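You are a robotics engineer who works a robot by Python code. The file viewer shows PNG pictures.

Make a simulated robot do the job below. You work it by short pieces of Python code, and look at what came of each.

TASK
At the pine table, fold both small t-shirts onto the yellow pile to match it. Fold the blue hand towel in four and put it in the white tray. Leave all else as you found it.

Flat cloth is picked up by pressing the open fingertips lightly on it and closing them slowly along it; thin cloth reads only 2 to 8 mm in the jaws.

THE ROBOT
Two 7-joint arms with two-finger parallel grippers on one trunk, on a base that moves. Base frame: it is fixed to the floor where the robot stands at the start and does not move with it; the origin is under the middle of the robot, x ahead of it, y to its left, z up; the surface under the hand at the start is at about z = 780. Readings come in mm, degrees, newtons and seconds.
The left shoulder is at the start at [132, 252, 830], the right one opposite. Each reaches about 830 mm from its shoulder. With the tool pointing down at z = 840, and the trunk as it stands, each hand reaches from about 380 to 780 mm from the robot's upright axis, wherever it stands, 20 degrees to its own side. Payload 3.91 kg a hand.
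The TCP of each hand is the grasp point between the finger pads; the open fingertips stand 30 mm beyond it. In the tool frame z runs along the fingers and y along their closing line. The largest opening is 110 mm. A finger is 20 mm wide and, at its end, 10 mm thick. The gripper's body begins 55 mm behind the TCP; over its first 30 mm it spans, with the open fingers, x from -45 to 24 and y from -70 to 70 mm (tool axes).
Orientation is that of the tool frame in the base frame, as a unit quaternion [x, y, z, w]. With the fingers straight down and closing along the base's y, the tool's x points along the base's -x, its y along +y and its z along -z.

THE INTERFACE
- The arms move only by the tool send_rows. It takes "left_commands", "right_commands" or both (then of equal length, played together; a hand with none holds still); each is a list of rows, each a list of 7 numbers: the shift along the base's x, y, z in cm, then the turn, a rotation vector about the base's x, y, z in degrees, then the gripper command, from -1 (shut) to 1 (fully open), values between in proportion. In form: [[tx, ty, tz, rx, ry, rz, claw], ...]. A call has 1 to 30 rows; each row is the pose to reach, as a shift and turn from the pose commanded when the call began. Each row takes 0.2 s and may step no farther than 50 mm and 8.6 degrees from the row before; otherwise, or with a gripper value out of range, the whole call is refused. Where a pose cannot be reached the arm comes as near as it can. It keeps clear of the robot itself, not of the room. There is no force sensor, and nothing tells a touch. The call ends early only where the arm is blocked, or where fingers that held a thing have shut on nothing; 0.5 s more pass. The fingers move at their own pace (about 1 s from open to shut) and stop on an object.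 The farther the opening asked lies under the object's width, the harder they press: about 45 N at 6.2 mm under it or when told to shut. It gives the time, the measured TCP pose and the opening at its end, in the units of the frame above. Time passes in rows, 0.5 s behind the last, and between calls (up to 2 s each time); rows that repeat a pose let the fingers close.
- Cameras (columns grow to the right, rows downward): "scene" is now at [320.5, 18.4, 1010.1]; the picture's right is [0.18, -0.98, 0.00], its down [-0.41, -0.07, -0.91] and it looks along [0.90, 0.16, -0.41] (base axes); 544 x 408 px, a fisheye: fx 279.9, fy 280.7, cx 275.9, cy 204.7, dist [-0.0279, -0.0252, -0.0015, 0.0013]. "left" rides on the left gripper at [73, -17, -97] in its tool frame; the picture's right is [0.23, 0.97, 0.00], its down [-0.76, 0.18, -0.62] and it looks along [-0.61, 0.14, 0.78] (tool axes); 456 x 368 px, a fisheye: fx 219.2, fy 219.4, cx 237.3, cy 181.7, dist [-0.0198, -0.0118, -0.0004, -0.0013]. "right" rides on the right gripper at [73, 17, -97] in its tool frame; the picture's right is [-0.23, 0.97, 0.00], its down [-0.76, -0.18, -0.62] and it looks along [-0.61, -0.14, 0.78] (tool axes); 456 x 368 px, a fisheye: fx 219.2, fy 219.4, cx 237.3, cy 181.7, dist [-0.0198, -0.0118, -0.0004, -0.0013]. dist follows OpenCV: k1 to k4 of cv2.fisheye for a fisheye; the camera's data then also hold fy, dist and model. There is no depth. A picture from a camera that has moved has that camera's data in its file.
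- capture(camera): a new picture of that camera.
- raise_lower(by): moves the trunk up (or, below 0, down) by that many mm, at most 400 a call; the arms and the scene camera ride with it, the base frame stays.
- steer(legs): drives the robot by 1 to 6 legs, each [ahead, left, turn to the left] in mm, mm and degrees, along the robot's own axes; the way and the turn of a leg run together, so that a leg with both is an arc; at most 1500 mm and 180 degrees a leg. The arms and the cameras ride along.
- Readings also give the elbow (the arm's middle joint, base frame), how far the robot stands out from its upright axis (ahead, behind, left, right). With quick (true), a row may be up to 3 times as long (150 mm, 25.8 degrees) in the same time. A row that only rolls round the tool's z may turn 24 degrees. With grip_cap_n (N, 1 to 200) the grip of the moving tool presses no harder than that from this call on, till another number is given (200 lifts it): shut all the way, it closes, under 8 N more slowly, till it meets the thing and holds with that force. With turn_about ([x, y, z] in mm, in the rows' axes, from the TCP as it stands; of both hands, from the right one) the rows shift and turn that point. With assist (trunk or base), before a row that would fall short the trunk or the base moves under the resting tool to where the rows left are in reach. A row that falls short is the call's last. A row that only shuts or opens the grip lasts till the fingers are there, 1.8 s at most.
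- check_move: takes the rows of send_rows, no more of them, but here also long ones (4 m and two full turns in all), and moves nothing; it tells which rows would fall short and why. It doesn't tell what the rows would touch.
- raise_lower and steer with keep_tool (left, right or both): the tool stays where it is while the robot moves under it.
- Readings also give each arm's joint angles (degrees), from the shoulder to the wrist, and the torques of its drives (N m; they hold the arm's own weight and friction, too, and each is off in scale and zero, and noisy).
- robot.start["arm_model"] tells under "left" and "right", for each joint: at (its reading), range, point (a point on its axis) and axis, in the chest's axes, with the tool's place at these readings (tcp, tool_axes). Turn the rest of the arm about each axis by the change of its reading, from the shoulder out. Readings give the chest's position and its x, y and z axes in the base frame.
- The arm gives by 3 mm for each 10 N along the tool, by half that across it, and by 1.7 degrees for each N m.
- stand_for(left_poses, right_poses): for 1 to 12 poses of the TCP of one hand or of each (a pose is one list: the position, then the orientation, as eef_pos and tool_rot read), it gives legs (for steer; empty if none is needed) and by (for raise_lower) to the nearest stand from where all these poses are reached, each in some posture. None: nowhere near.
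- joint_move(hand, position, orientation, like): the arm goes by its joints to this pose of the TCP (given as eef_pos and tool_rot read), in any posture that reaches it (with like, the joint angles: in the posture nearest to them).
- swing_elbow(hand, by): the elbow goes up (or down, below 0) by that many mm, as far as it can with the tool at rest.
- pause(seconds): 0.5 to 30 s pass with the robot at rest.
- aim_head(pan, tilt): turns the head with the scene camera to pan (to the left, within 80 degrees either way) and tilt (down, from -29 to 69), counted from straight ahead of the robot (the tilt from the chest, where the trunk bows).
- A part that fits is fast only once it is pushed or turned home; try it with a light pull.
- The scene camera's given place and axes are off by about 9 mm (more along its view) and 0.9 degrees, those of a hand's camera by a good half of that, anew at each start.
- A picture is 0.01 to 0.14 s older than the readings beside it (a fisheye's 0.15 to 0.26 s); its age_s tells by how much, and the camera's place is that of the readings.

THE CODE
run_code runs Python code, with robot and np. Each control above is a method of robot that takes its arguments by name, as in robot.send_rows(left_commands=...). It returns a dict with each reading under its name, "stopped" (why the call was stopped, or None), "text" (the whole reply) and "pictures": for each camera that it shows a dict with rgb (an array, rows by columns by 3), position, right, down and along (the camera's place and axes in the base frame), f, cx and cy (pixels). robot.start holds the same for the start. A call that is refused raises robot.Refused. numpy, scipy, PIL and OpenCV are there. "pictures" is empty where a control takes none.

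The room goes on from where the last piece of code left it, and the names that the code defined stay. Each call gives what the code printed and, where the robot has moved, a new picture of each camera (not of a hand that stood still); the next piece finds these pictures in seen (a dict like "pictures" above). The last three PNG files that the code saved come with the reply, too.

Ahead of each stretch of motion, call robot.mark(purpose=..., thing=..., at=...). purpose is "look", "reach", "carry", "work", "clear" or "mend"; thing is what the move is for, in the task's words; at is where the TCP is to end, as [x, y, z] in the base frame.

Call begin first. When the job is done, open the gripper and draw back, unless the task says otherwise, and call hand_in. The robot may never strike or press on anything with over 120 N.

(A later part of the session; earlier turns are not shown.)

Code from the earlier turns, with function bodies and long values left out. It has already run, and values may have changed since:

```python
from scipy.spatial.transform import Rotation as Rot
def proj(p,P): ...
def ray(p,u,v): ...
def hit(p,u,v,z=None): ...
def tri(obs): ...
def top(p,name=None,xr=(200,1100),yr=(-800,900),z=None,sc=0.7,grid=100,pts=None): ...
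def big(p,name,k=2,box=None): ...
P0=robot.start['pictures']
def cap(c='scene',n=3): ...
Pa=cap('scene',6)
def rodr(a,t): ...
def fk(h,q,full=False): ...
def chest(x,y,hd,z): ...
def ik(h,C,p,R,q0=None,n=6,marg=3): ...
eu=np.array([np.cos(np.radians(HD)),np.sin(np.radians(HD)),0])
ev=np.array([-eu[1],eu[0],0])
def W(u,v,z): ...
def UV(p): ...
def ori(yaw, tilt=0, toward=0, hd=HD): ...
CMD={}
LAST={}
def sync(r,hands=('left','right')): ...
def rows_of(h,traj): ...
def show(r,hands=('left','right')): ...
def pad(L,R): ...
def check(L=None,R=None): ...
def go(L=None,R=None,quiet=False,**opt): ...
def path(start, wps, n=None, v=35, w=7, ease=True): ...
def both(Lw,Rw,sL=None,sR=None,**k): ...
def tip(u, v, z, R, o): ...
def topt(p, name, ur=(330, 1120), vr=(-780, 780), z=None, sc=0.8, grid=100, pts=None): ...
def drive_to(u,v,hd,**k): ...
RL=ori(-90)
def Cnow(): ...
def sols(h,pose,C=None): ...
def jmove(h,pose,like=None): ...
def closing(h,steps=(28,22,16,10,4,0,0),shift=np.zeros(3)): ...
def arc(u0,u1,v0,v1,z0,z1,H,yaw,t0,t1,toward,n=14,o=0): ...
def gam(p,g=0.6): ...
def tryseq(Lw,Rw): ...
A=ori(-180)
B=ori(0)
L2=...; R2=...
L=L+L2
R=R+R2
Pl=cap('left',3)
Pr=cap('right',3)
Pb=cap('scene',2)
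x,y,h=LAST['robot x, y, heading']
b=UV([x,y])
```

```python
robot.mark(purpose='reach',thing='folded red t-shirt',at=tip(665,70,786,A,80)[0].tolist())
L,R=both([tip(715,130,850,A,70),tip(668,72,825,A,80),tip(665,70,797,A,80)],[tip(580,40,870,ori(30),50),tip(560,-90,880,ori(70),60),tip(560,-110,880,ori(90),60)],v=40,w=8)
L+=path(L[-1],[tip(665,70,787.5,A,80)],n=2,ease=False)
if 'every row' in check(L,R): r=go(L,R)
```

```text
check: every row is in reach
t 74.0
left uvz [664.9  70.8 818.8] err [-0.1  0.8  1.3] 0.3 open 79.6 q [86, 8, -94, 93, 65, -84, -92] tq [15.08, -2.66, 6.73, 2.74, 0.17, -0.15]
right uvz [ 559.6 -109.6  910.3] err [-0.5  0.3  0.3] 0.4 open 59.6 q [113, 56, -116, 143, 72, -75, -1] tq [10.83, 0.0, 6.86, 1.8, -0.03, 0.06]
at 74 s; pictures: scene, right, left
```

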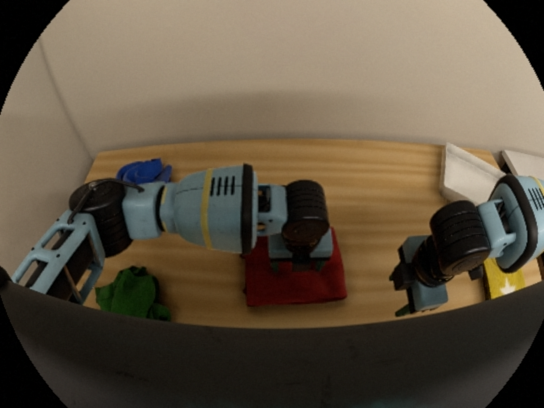

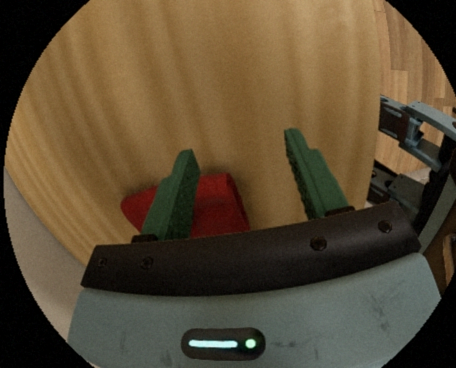

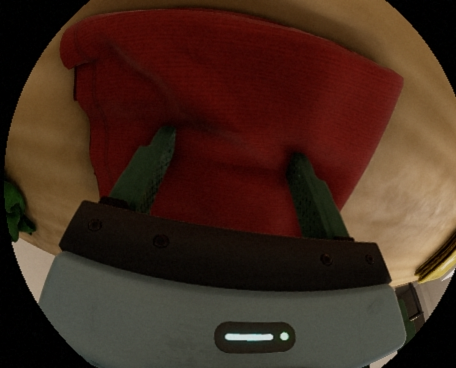

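```python
robot.mark(purpose='carry',thing='folded red t-shirt, slide to the table edge',at=tip(459,70,786,RL,80)[0].tolist())
L=path(CMD['left'],[tip(665,70,786.5,ori(-178),80),tip(660,70,786.5,ori(-145),80)],w=6)
if 'every row' in check(L): r=go(L)
Pb=cap('scene',2); topt(gam(Pb),'t.png',ur=(500,850),vr=(-150,300),z=795,sc=2,grid=50)
```

```text
check: every row is in reach
t 77.6
left uvz [660.   70.  818.3] err [ 0.  -0.   1.8] 0.4 open 79.6 q [82, 8, -89, 94, 61, -89, -58] tq [13.44, -2.39, 5.93, 2.39, 0.04, -0.21]
at 78 s; pictures: scene, left, t.png
```

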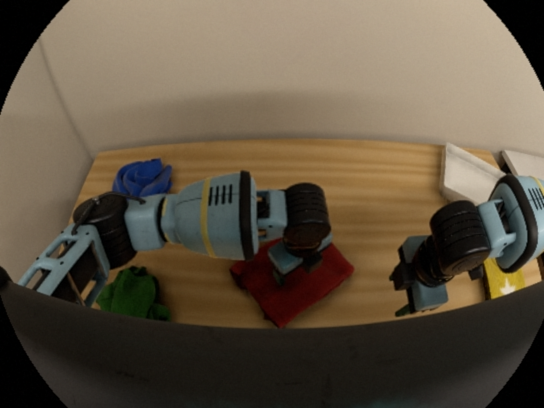

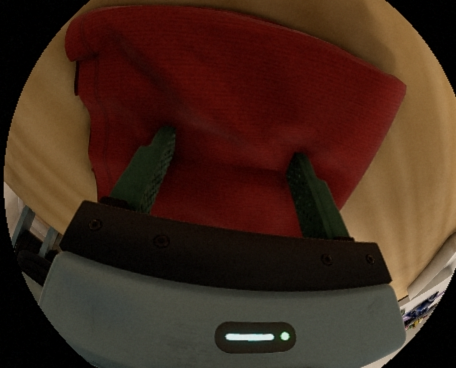

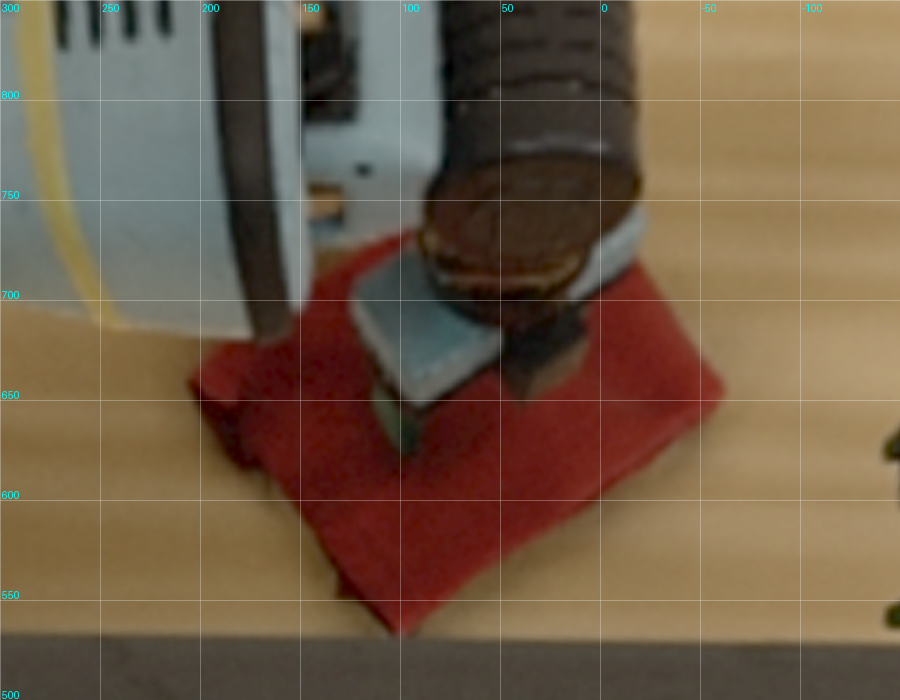

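```python
L=path(CMD['left'],[tip(660,75,786.5,ori(-89),80)],w=7)
if 'every row' in check(L):
    r=go(L)
    x,y,h=LAST['robot x, y, heading']; b=UV([x,y]); r=drive_to(b[0]-197,b[1]-40,h); show(r)
Pl=cap('left',2); Pr=cap('right',2)
topt(gam(Pl),'b.png',ur=(300,620),vr=(-80,160),z=795,sc=2.6,grid=20,pts=[UV(LAST['left_eef_pos'])])
Pb=cap('scene',2); topt(gam(Pb),'t.png',ur=(300,620),vr=(-150,200),z=792,sc=2.4,grid=50)
```

```text
check: every row is in reach
t 80.5
left uvz [659.7  74.6 818.5] err [-0.3 -0.4  2. ] 0.5 open 79.6 q [74, 8, -81, 95, 54, -95, -7] tq [13.46, -1.86, 5.87, 2.95, 0.17, -0.13]
stopped None base uv [74.9 70.5] heading 5.4 t 84.6
left uvz [461.2  35.7 818.1] err [0. 0. 0.] 0.0 open 79.6 q [74, 8, -81, 95, 54, -95, -6] tq [13.74, -2.51, 5.35, 3.51, 0.14, -0.18]
right uvz [ 361.6 -149.   910.1] err [0. 0. 0.] 0.0 open 59.6 q [113, 56, -116, 143, 72, -75, -1] tq [10.96, 0.93, 6.8, 2.05, 0.03, 0.01]
at 85 s; pictures: scene, right, left, b.png, t.png
```

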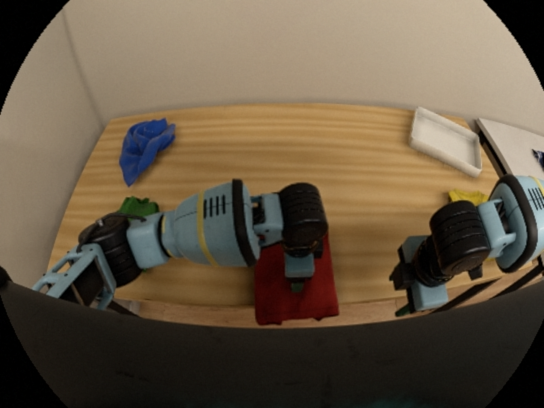

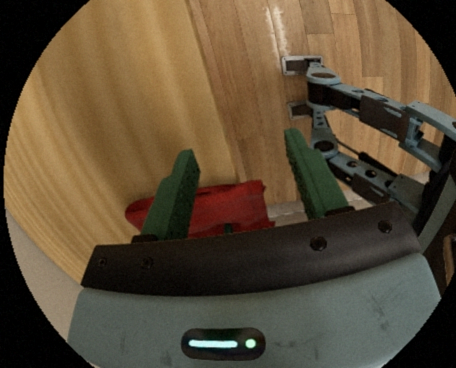

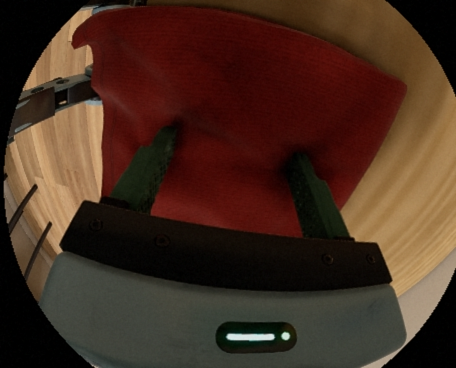

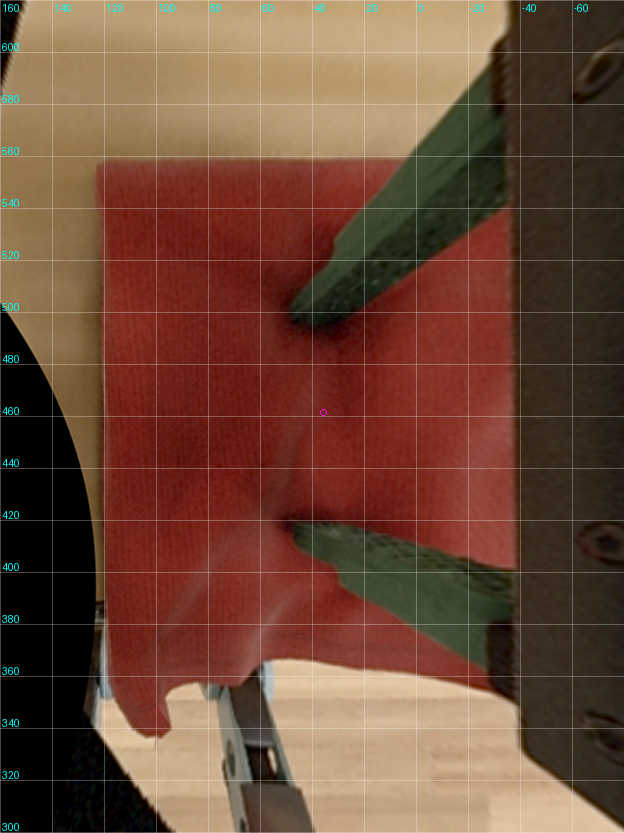

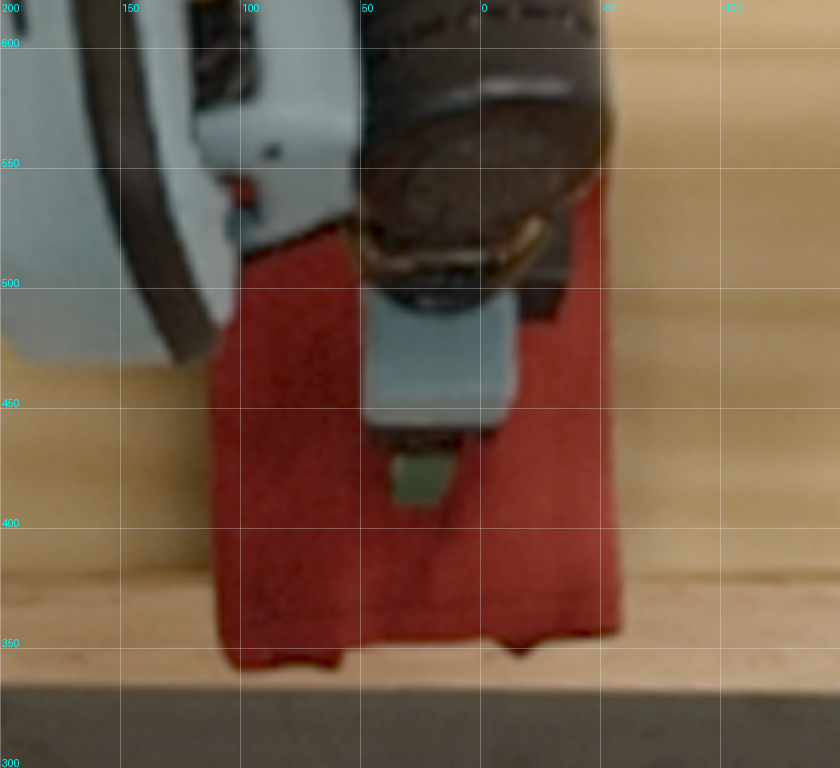

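```python
TL=55
GL=ori(-90,TL,0); GR=ori(90,TL,0)
L=path(CMD['left'],[tip(449,36,786.5,ori(-89),80)],n=2,ease=False)
R=[CMD['right']]*2
L2,R2=both([tip(447,38,812,ori(-89),80),tip(385,80,850,ori(-90,25,0),80),tip(322,99,815,ori(-90,48,0),80),tip(325,99,788,GL,80)],[tip(340,-110,860,ori(90,20,0),70),tip(318,-50,815,ori(90,48,0),80),tip(325,-29,788,GR,80)],sL=L[-1],sR=R[-1],v=35,w=7)
L=L+L2;R=R+R2
Lx,Rx=both([tip(376,99,787,GL,80)],[tip(376,-29,787,GR,80)],sL=L[-1],sR=R[-1])
if 'every row' in check(L+Lx,R+Rx):
    go(L[:2],quiet=True)
    robot.mark(purpose='reach',thing='folded red t-shirt, open end',at=tip(376,99,787,GL,80)[0].tolist())
    r=go(L[2:],R[2:])
Pl=cap('left',3); Pr=cap('right',3); big(gam(Pl),'a.png',4,(160,20,440,240)); big(gam(Pr),'b.png',4,(30,20,310,240))
```

```text
check: left hand would fall short: row 11, 12, 13, 14, 15 (row 11: the arm would meet the robot's body; short by 14.0 mm and 4.0 degrees; another posture of the arm reaches the last pose; with assist the robot looks for a place from which the rows are in reach)
right hand would fall short: row 3, 4, 5, 6, 7, 8, 9, 10, 11, 12, 13, 14, 15, 16, 17, 18 (row 3: joint 4 at its end (1 is at the shoulder); short by 5.0 mm and 2.0 degrees; another posture of the arm reaches the last pose; with assist the robot looks for a place from which the rows are in reach)
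at 85 s; pictures: scene, a.png, b.png
```

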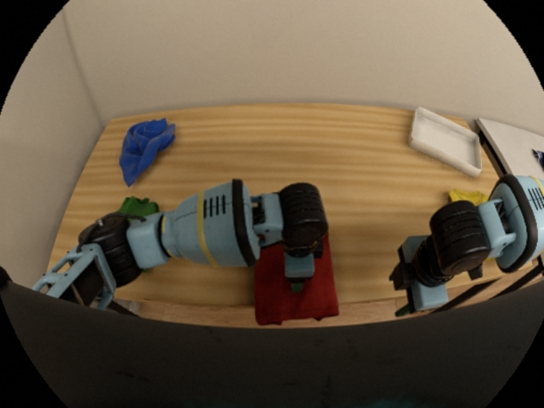

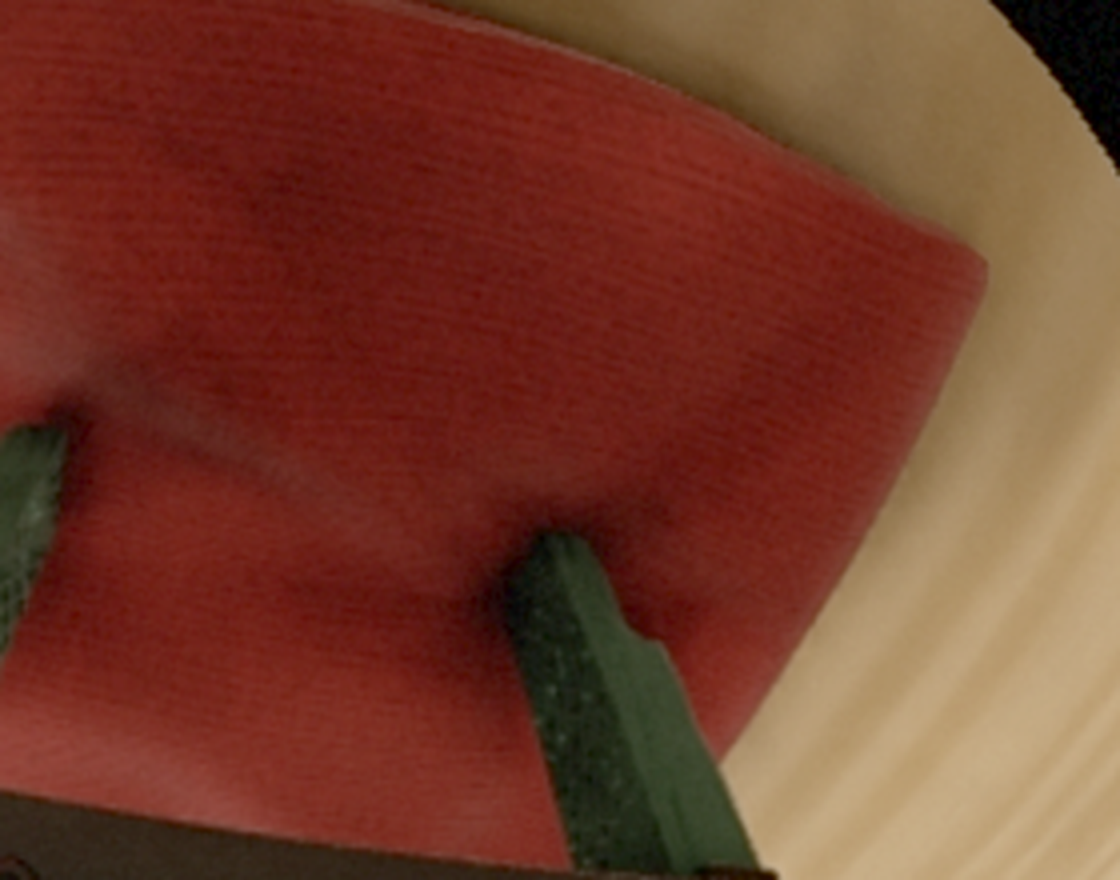

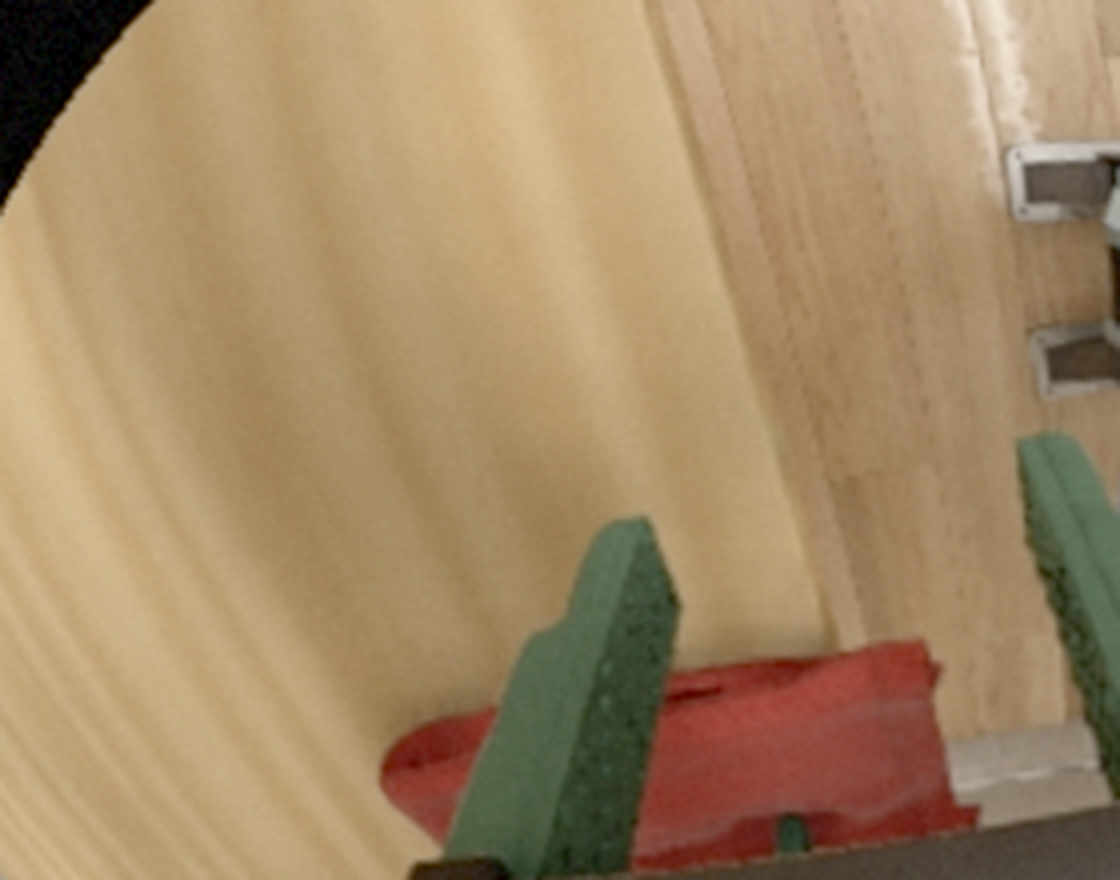

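```python
du,dv=70,35
L=path(CMD['left'],[tip(449,36,786.5,ori(-89),80)],n=2,ease=False)
L+=path(L[-1],[tip(447,40,820,ori(-89),80),tip(440,70,850,ori(-90,10,0),80)])
R=[CMD['right']]*len(L)
L2,R2=both([tip(335+du,99+dv,830,ori(-90,40,0),80),tip(325+du,99+dv,788,GL,80),tip(376+du,99+dv,787,GL,80)],[tip(335+du,-60+dv,840,ori(90,30,0),80),tip(325+du,-29+dv,788,GR,80),tip(376+du,-29+dv,787,GR,80)],sL=L[-1],sR=R[-1],v=35,w=7)
check(L+L2,R+R2)
```

```text
check: every row is in reach
at 85 s; pictures: scene
```

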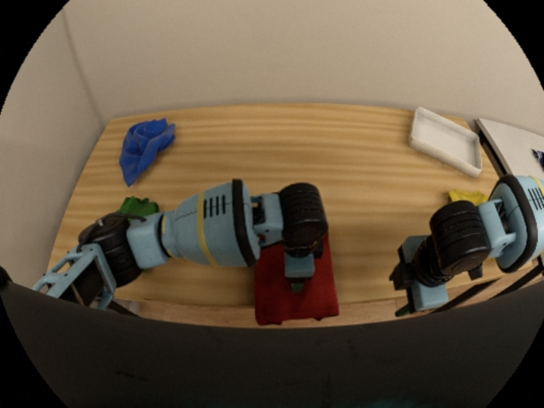

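```python
go(L,quiet=True)
robot.mark(purpose='reach',thing='folded red t-shirt, open end',at=tip(376,99,787,GL,80)[0].tolist())
x,y,h=LAST['robot x, y, heading']; b=UV([x,y]); r=drive_to(b[0]-du,b[1]-dv,h)
L,R=both([tip(332,99,830,ori(-90,40,0),80),tip(325,99,788,GL,80)],[tip(325,-60,840,ori(90,30,0),80),tip(325,-29,788,GR,80)],v=35,w=7)
if 'every row' in check(L,R): r=go(L,R)
Pl=cap('left',3); Pr=cap('right',3); big(gam(Pl),'a.png',4,(160,20,440,240)); big(gam(Pr),'b.png',4,(30,20,310,240))
Pb=cap('scene',2); topt(gam(Pb),'t.png',ur=(300,620),vr=(-150,200),z=792,sc=2.4,grid=50)
```

```text
stopped None base uv [ 5.3 36. ] heading 4.9 t 88.3
check: every row is in reach
t 90.9
left uvz [301.   99.3 805.1] err [ 0.5  0.4 -0.1] 0.3 open 79.6 q [70, 18, -120, 126, -15, -112, 24] tq [9.38, -0.7, 4.65, 5.73, -0.48, -0.32]
right uvz [300.5 -28.6 805.8] err [0.1 0.4 0.6] 0.1 open 80.4 q [86, 5, -136, 125, 4, -114, 47] tq [10.41, -0.82, 5.89, 4.51, -0.42, -0.47]
at 91 s; pictures: scene, right, left, a.png, b.png, t.png
```

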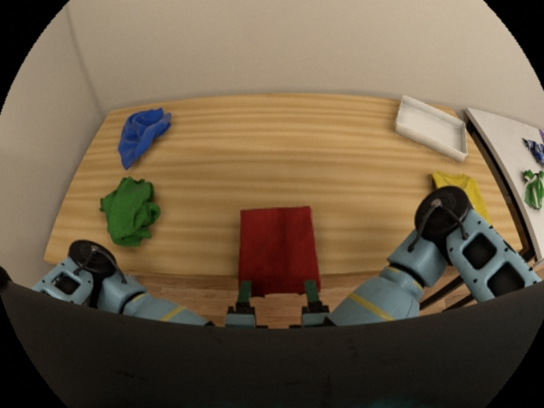

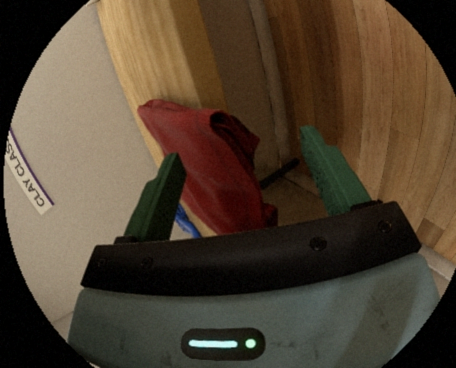

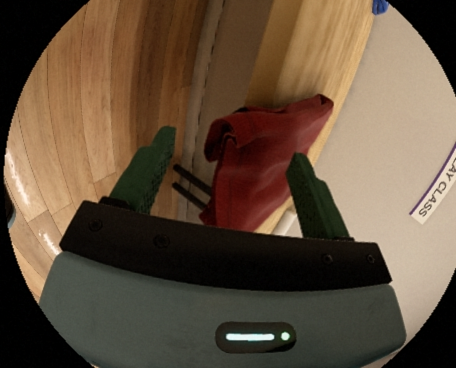

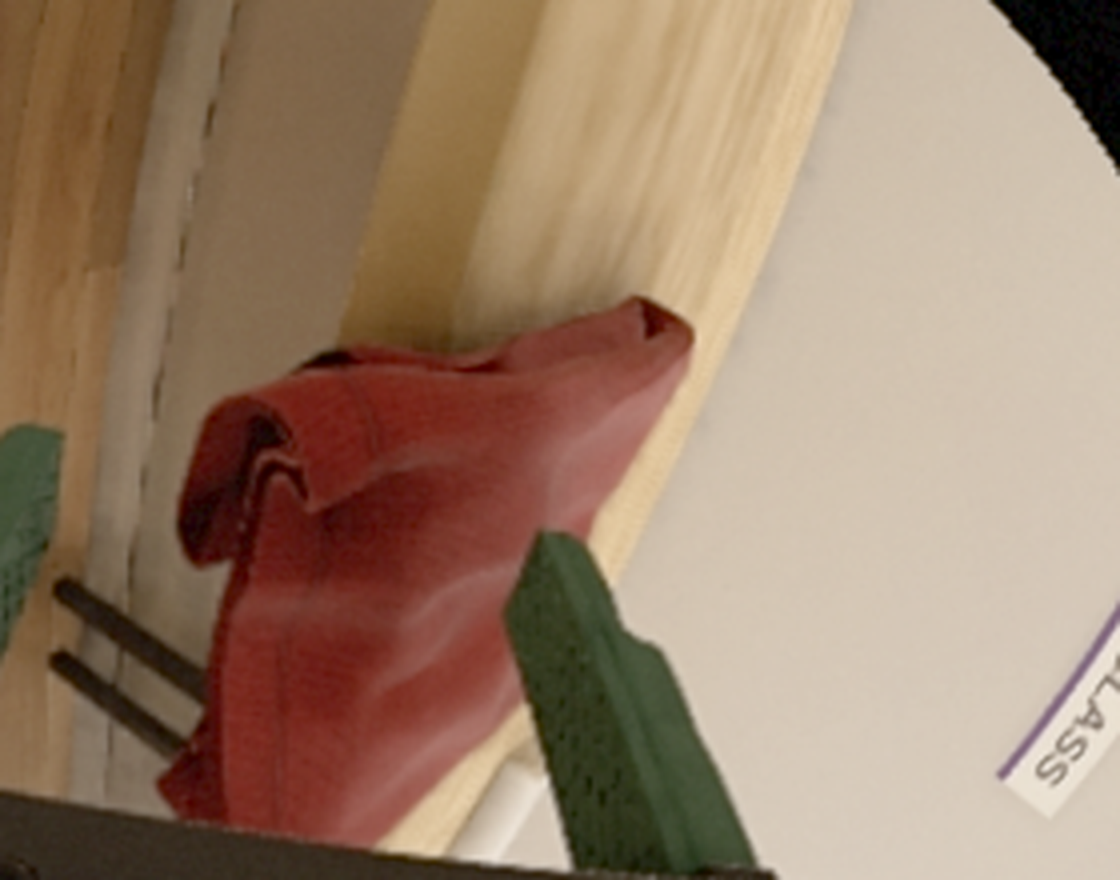

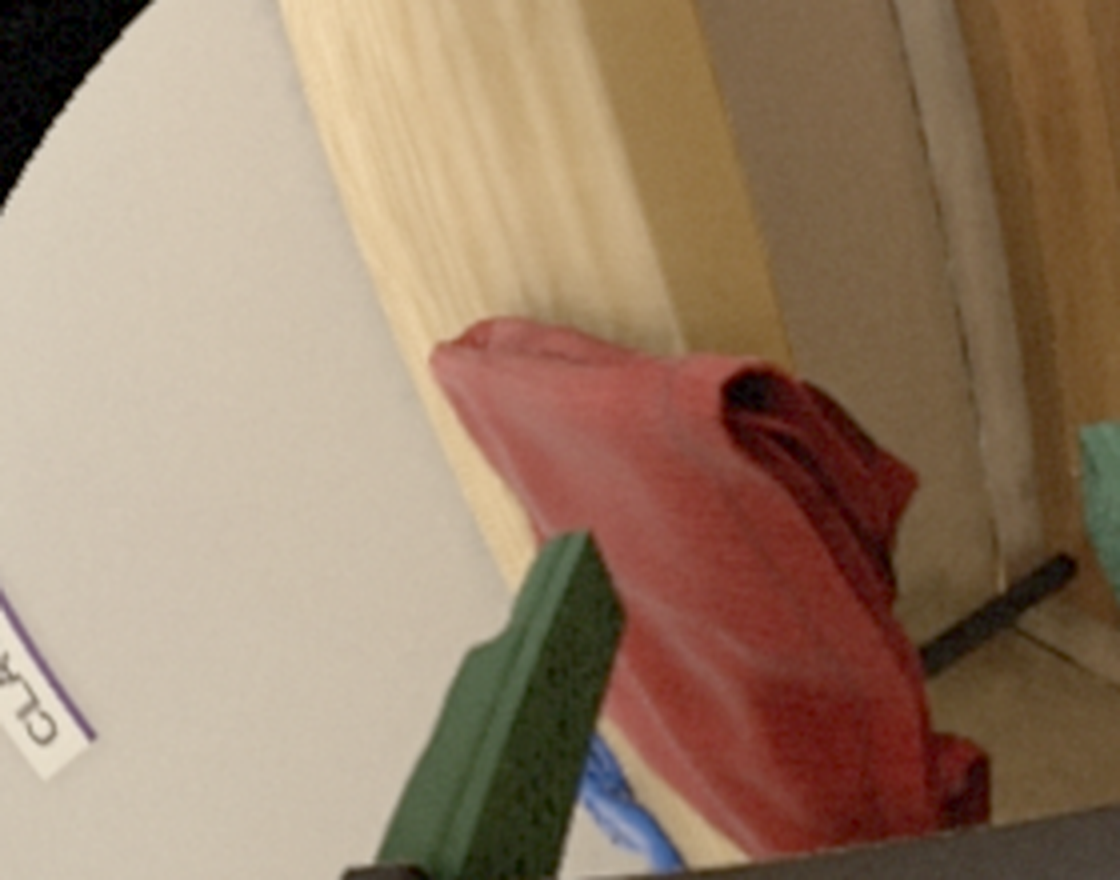

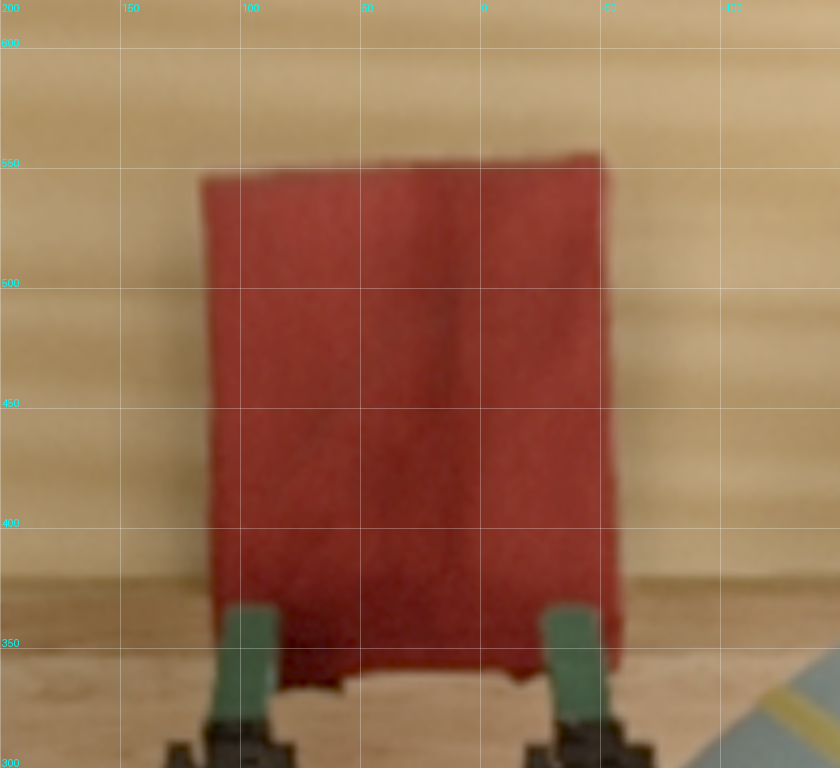

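```python
print(UV(LAST['left_elbow']),UV(LAST['right_elbow']))
L,R=both([tip(360,97,787,GL,74),tip(376,97,787,GL,50)],[tip(360,-28,787,GR,74),tip(376,-28,787,GR,50)],v=20)
for o in (36,22,8,0,0,0):
    L.append(tip(377-0.02*o,97,787,GL,o)); R.append(tip(377-0.02*o,-28,787,GR,o))
L=L[:-2];R=R[:-2]
if 'every row' in check(L,R): r=go(L,R)
Pl=cap('left',2); Pr=cap('right',2); big(gam(Pl),'a.png',4,(160,20,440,240)); big(gam(Pr),'b.png',4,(30,20,310,240))
```

```text
[293.3 365.3 968. ] [ 346.6 -229.2 1034. ]
check: every row is in reach
t 94.6
left uvz [352.6  96.5 805.4] err [ 0.2 -0.5  1.2] 0.3 open 8.4 q [73, 21, -116, 122, -11, -104, 22] tq [9.23, -0.51, 3.8, 4.28, 0.06, -0.08]
right uvz [353. -27. 806.] err [0.5 1.1 1.8] 0.4 open 8.0 q [91, 8, -134, 122, 5, -104, 45] tq [10.91, 0.26, 4.89, 3.44, 0.17, 0.07]
at 95 s; pictures: scene, right, left, a.png, b.png
```

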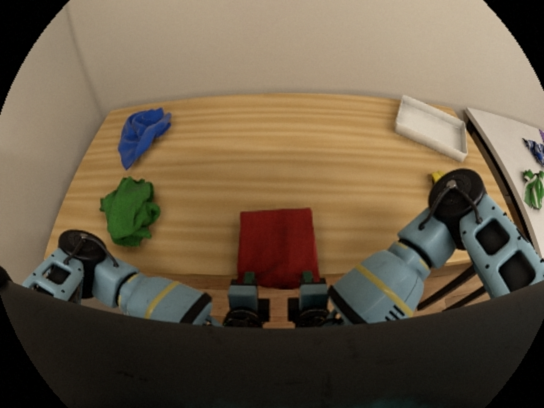

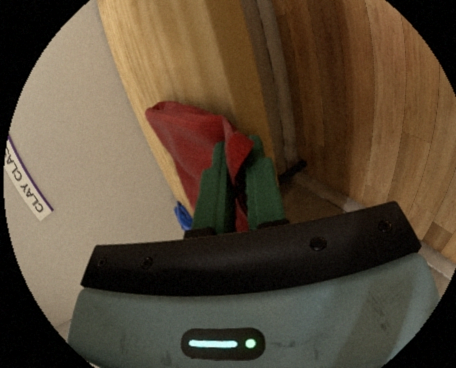

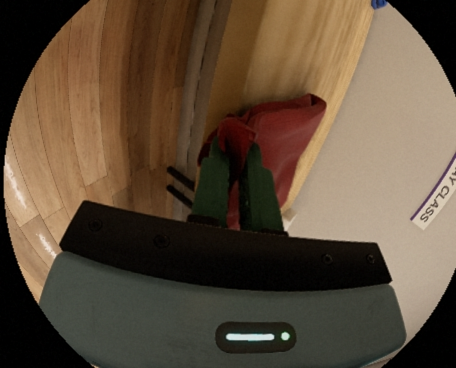

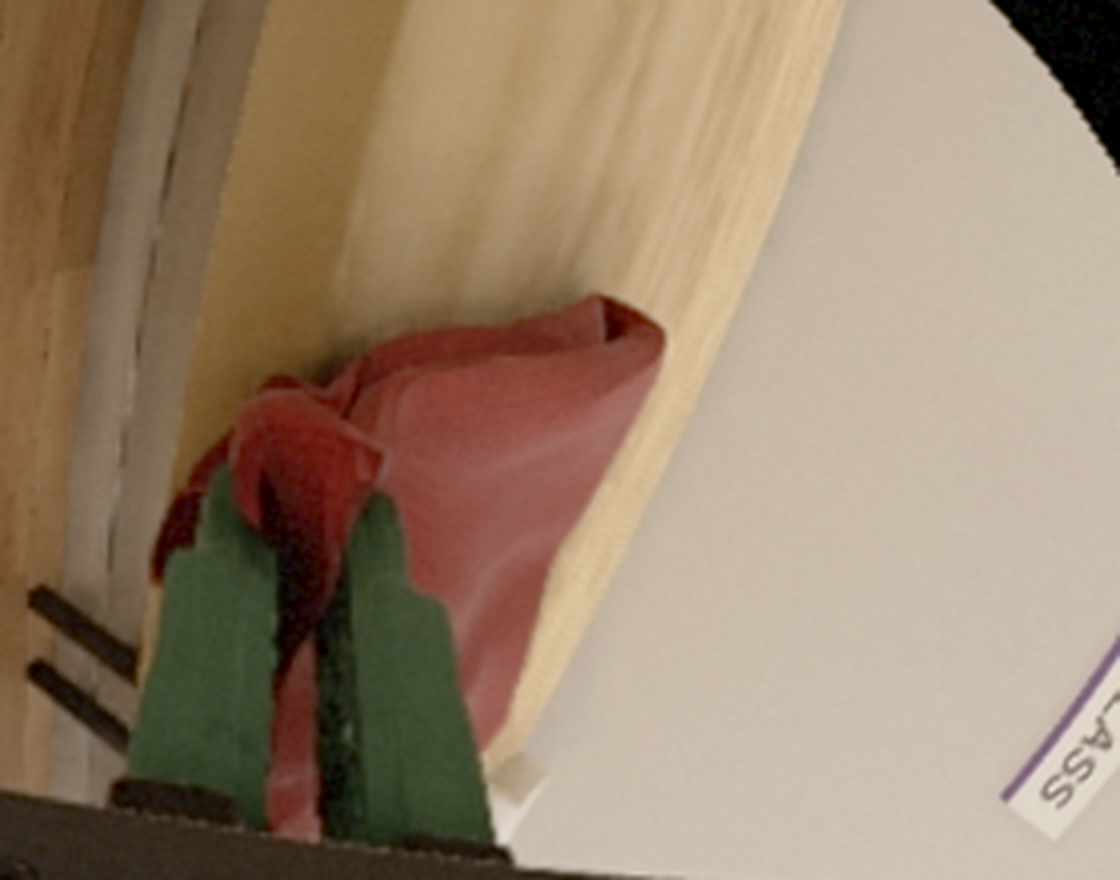

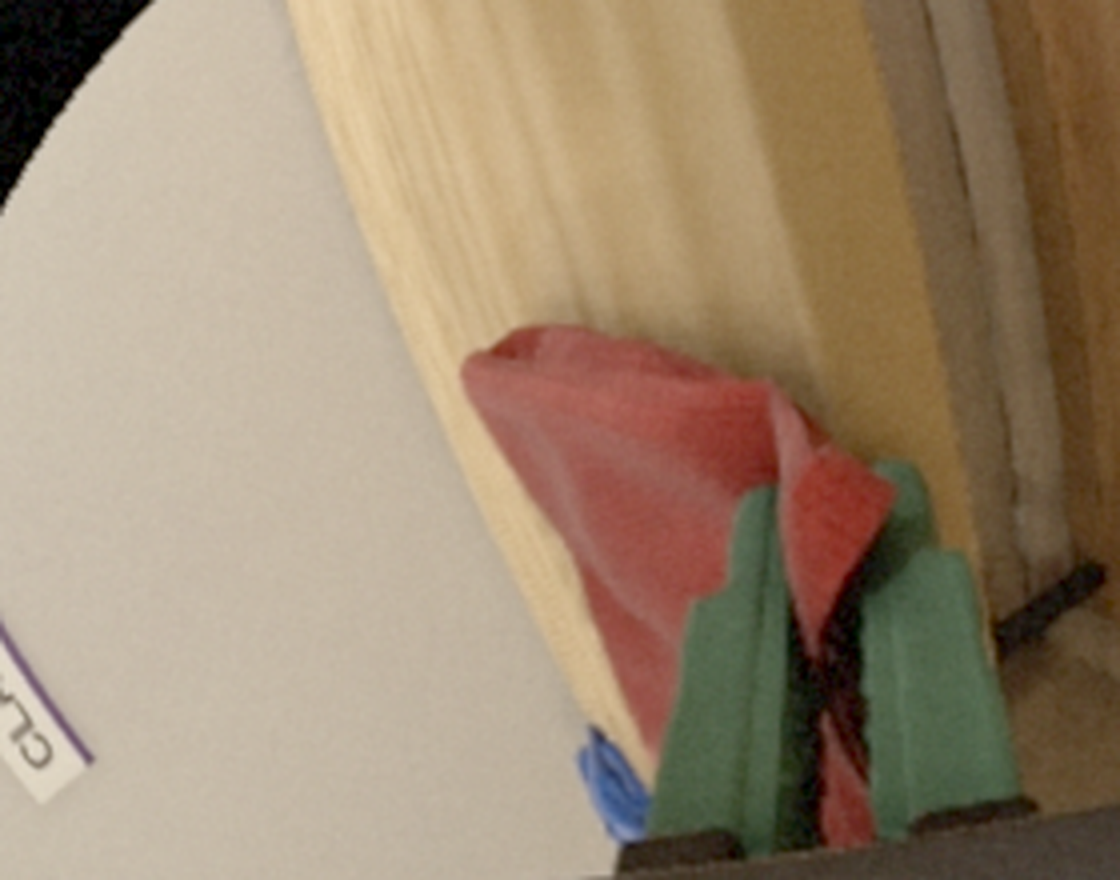

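```python
Pl2=cap('left',8); big(gam(Pl2,0.5),'a.png',10,(185,95,275,185))
Pr2=cap('right',8); big(gam(Pr2,0.5),'b.png',8,(200,110,310,240))
```

```text
at 95 s; pictures: a.png, b.png
```

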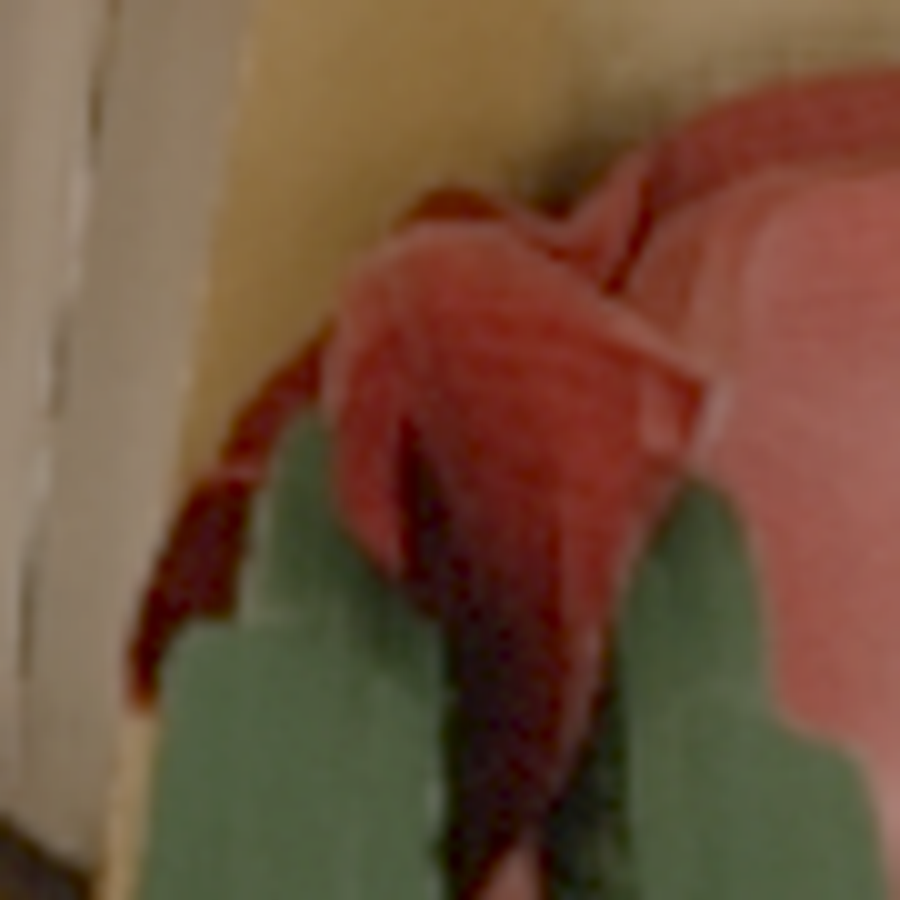

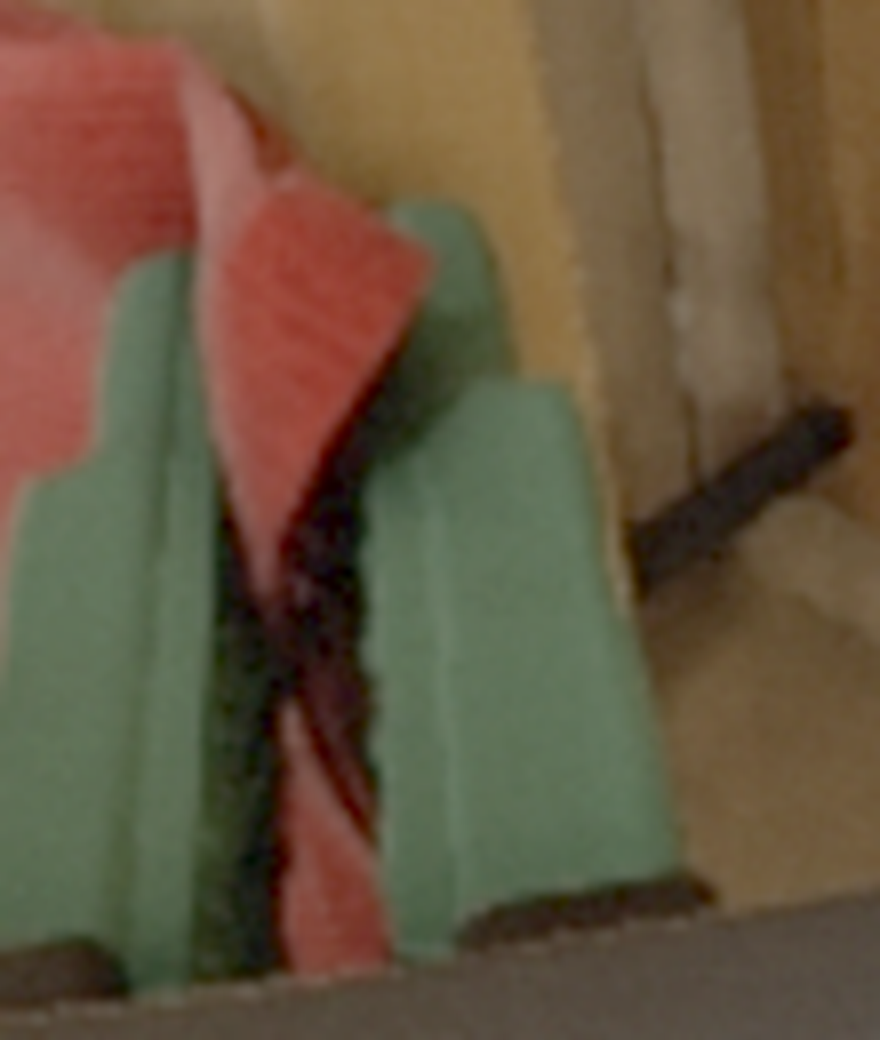

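```python
robot.mark(purpose='mend',thing='folded red t-shirt, left shoulder missed',at=tip(376,97,787,GL,0)[0].tolist())
L=path(CMD['left'],[tip(372,97,789,GL,30),tip(345,97,795,GL,50),tip(325,97,785,ori(-90,62,0),80)],v=20)
if 'every row' in check(L): r=go(L)
Pl2=cap('left',6); big(gam(Pl2,0.5),'a.png',6,(160,60,330,230))
```

```text
check: every row is in reach
t 96.5
left uvz [298.4  97.1 798.5] err [-0.1  0.1 -0.6] 0.2 open 79.6 q [65, 18, -121, 121, -27, -113, 22] tq [8.18, -1.61, 4.07, 5.34, -0.7, -0.34]
at 97 s; pictures: scene, left, a.png
```

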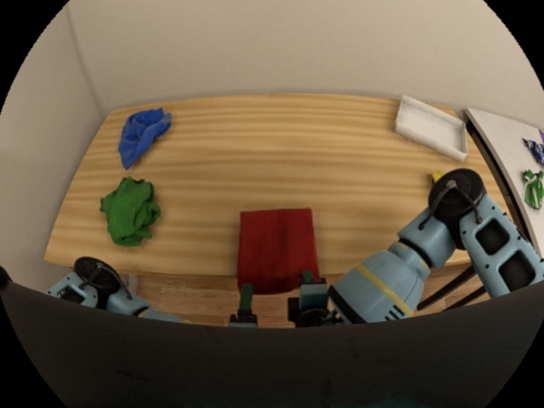

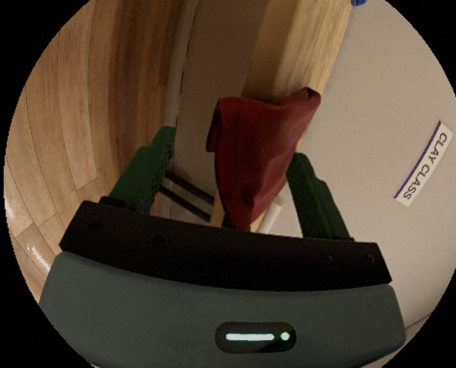

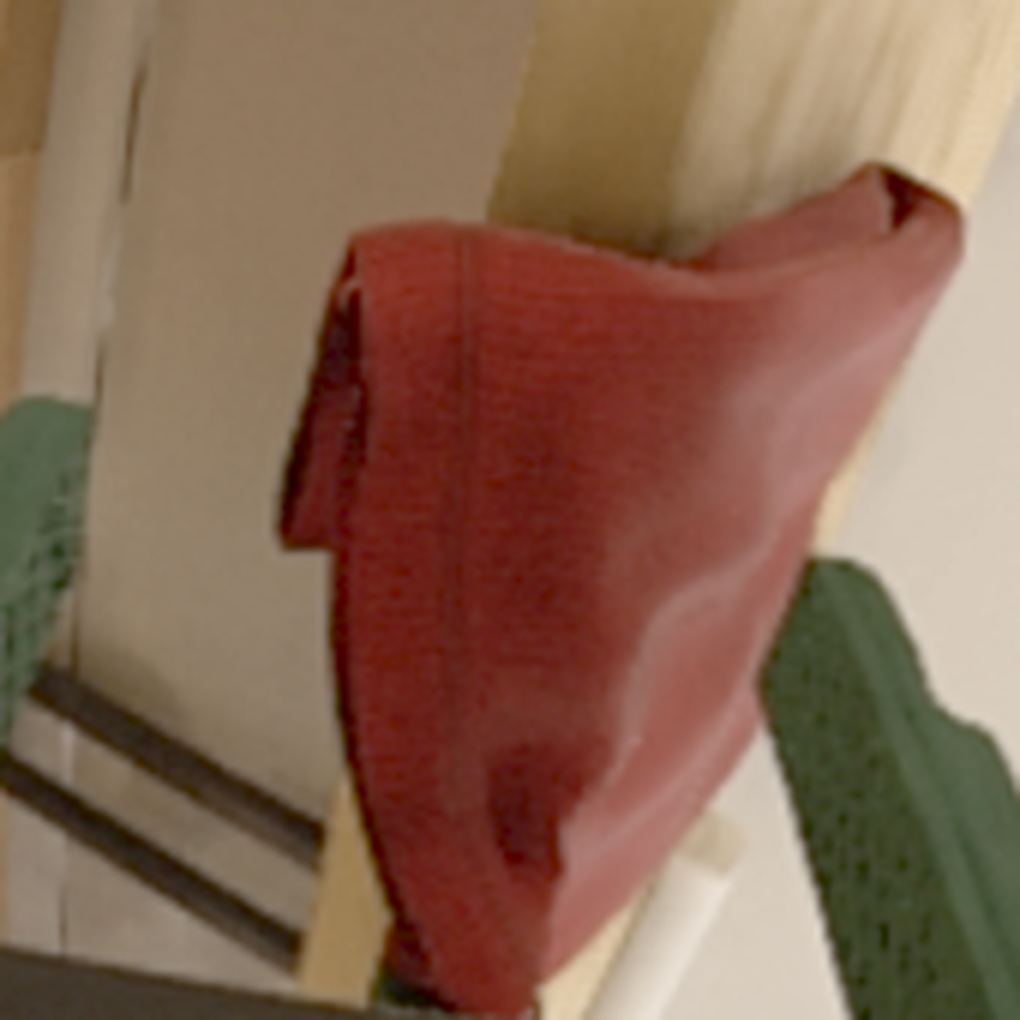

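```python
_cap0=cap
def cap(c='scene',n=3):
    p=_cap0(c,n)
    if c!='scene':
        Rt=Rot.from_quat(LAST[c+'_tool_rot']); p['position']=p['position']+Rt.apply([0,3.0 if c=='left' else -1.5,0])
    return p
Pl2=cap('left',4); big(gam(Pl2,0.6),'a.png',6,(200,0,340,120))
for px in [(277.5,70),(293,15)]: print('top edge',UV(hit(Pl2,*px,781)))
for px in [(245.5,78),(263,15)]:
    d=ray(Pl2,*px); o=Pl2['position']; print('bottom edge',UV(o+d*(381-o@eu)/(d@eu)))
for nm,px,vv in [('hem corner',(219,100),120),('flap end',(207,150),65)]:
    d=ray(Pl2,*px); o=Pl2['position']; print(nm,UV(o+d*(vv-o@ev)/(d@ev)))
```

```text
top edge [378.2 149.8 781. ]
top edge [374.7 198.6 781. ]
bottom edge [381.  133.7 755. ]
bottom edge [381.  193.2 755. ]
hem corner [340.5 120.  756.6]
flap end [355.7  65.  746.4]
at 97 s; pictures: a.png
```

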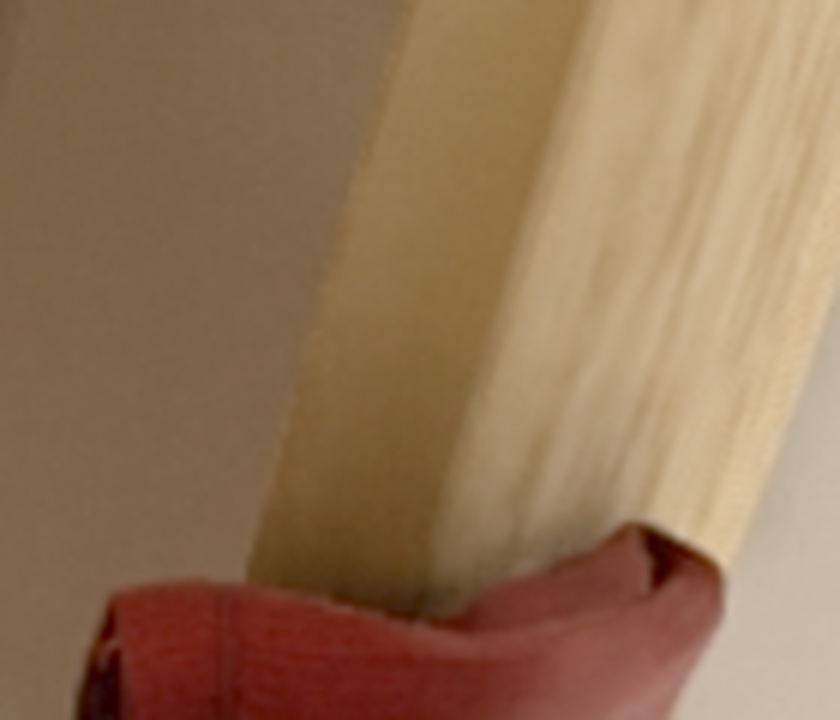

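```python
def lowtip(u,v,z,yaw,t,o):
    return tip(u+o/2*np.cos(np.radians(t)),v,z+o/2*np.sin(np.radians(t)),ori(yaw,t,0),o)
L=path(CMD['left'],[lowtip(325,97,722,-90,66,110),lowtip(375.5,97,722,-90,68,110)],v=25)
L+=path(L[-1],[lowtip(375.5,97,750,-90,68,85),lowtip(375,97,772,-90,66,50),lowtip(374,97,782,-90,62,24)],v=10,ease=False)
L+=[lowtip(374,97,784,-90,60,10),tip(377,97,788,ori(-90,58,0),0),tip(377,97,788,ori(-90,58,0),0)]
if 'every row' in check(L): r=go(L)
Pl2=cap('left',6); big(gam(Pl2,0.5),'a.png',6,(160,60,330,230))
```

```text
check: every row is in reach
t 99.7
left uvz [352.3  97.  805.1] err [0.8 0.1 1.2] 0.6 open 8.4 q [63, 24, -108, 121, -23, -102, 13] tq [7.35, -0.89, 3.23, 5.08, 0.0, -0.19]
at 100 s; pictures: scene, left, a.png
```

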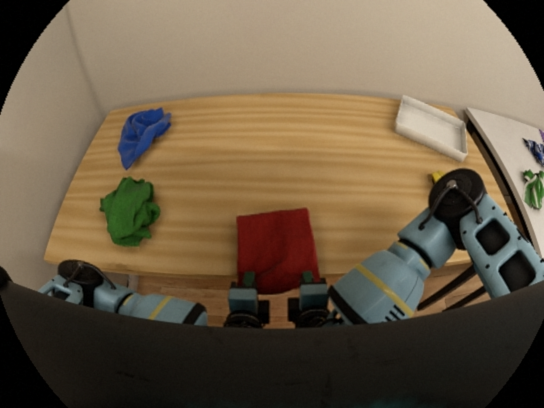

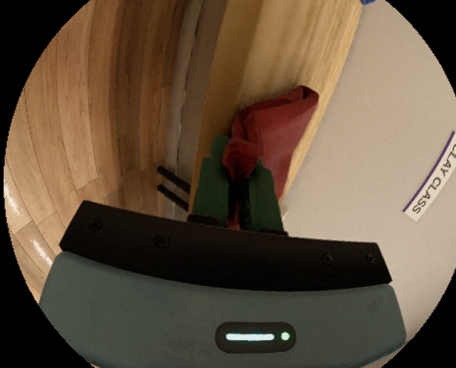

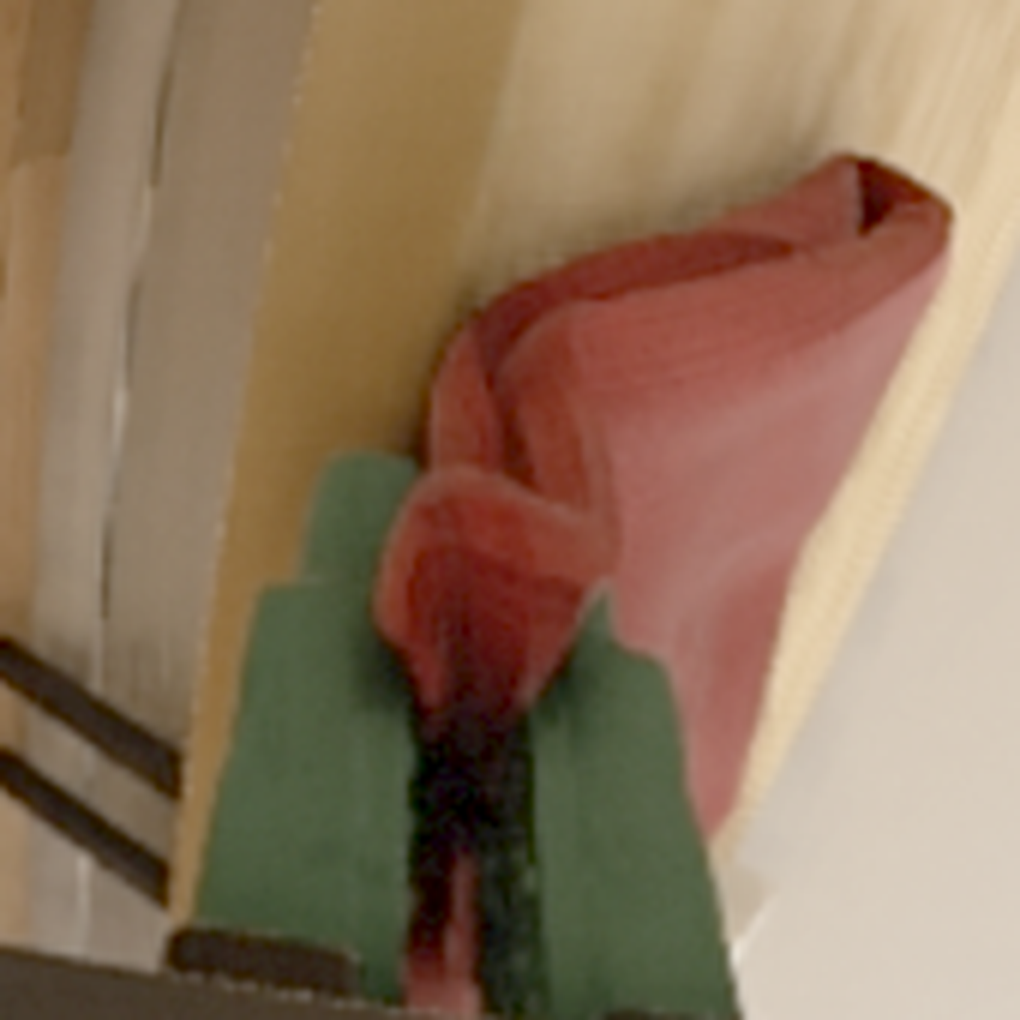

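```python
robot.mark(purpose='carry',thing='folded red t-shirt to the yellow pile',at=tip(650,-505,830,RL,0)[0].tolist())
def pair(u,vc,z,t,toward,o=0,half=62.5,yaw=0):
    d=np.array([-np.sin(np.radians(yaw)),np.cos(np.radians(yaw))])*half
    return tip(u+d[0],vc+d[1],z,ori(-90+yaw,t,toward+yaw),o),tip(u-d[0],vc-d[1],z,ori(90+yaw,t,toward+yaw),o)
wp=[pair(378,34.5,815,52,0),pair(405,34.5,890,38,0),pair(450,34.5,970,18,0),pair(470,34.5,1040,0,0)]
L,R=both([w[0] for w in wp],[w[1] for w in wp],v=25,w=6)
if 'every row' in check(L,R): r=go(L,R)
Pb=cap('scene',4); big(gam(Pb),'t.png',5,(170,130,380,330))
```

```text
check: every row is in reach
t 103.3
left uvz [ 470.8   96.9 1069.8] err [ 0.8 -0.  -0.2] 0.1 open 8.0 q [110, 22, -77, 99, 91, -102, -12] tq [17.96, 0.16, 8.04, 0.36, 0.09, -0.07]
right uvz [ 470.3  -27.2 1070.6] err [0.2 0.8 0.6] 0.4 open 7.6 q [121, 22, -91, 98, 99, -92, -14] tq [17.71, 1.05, 9.01, -0.93, 0.02, 0.1]
at 104 s; pictures: scene, right, left, t.png
```

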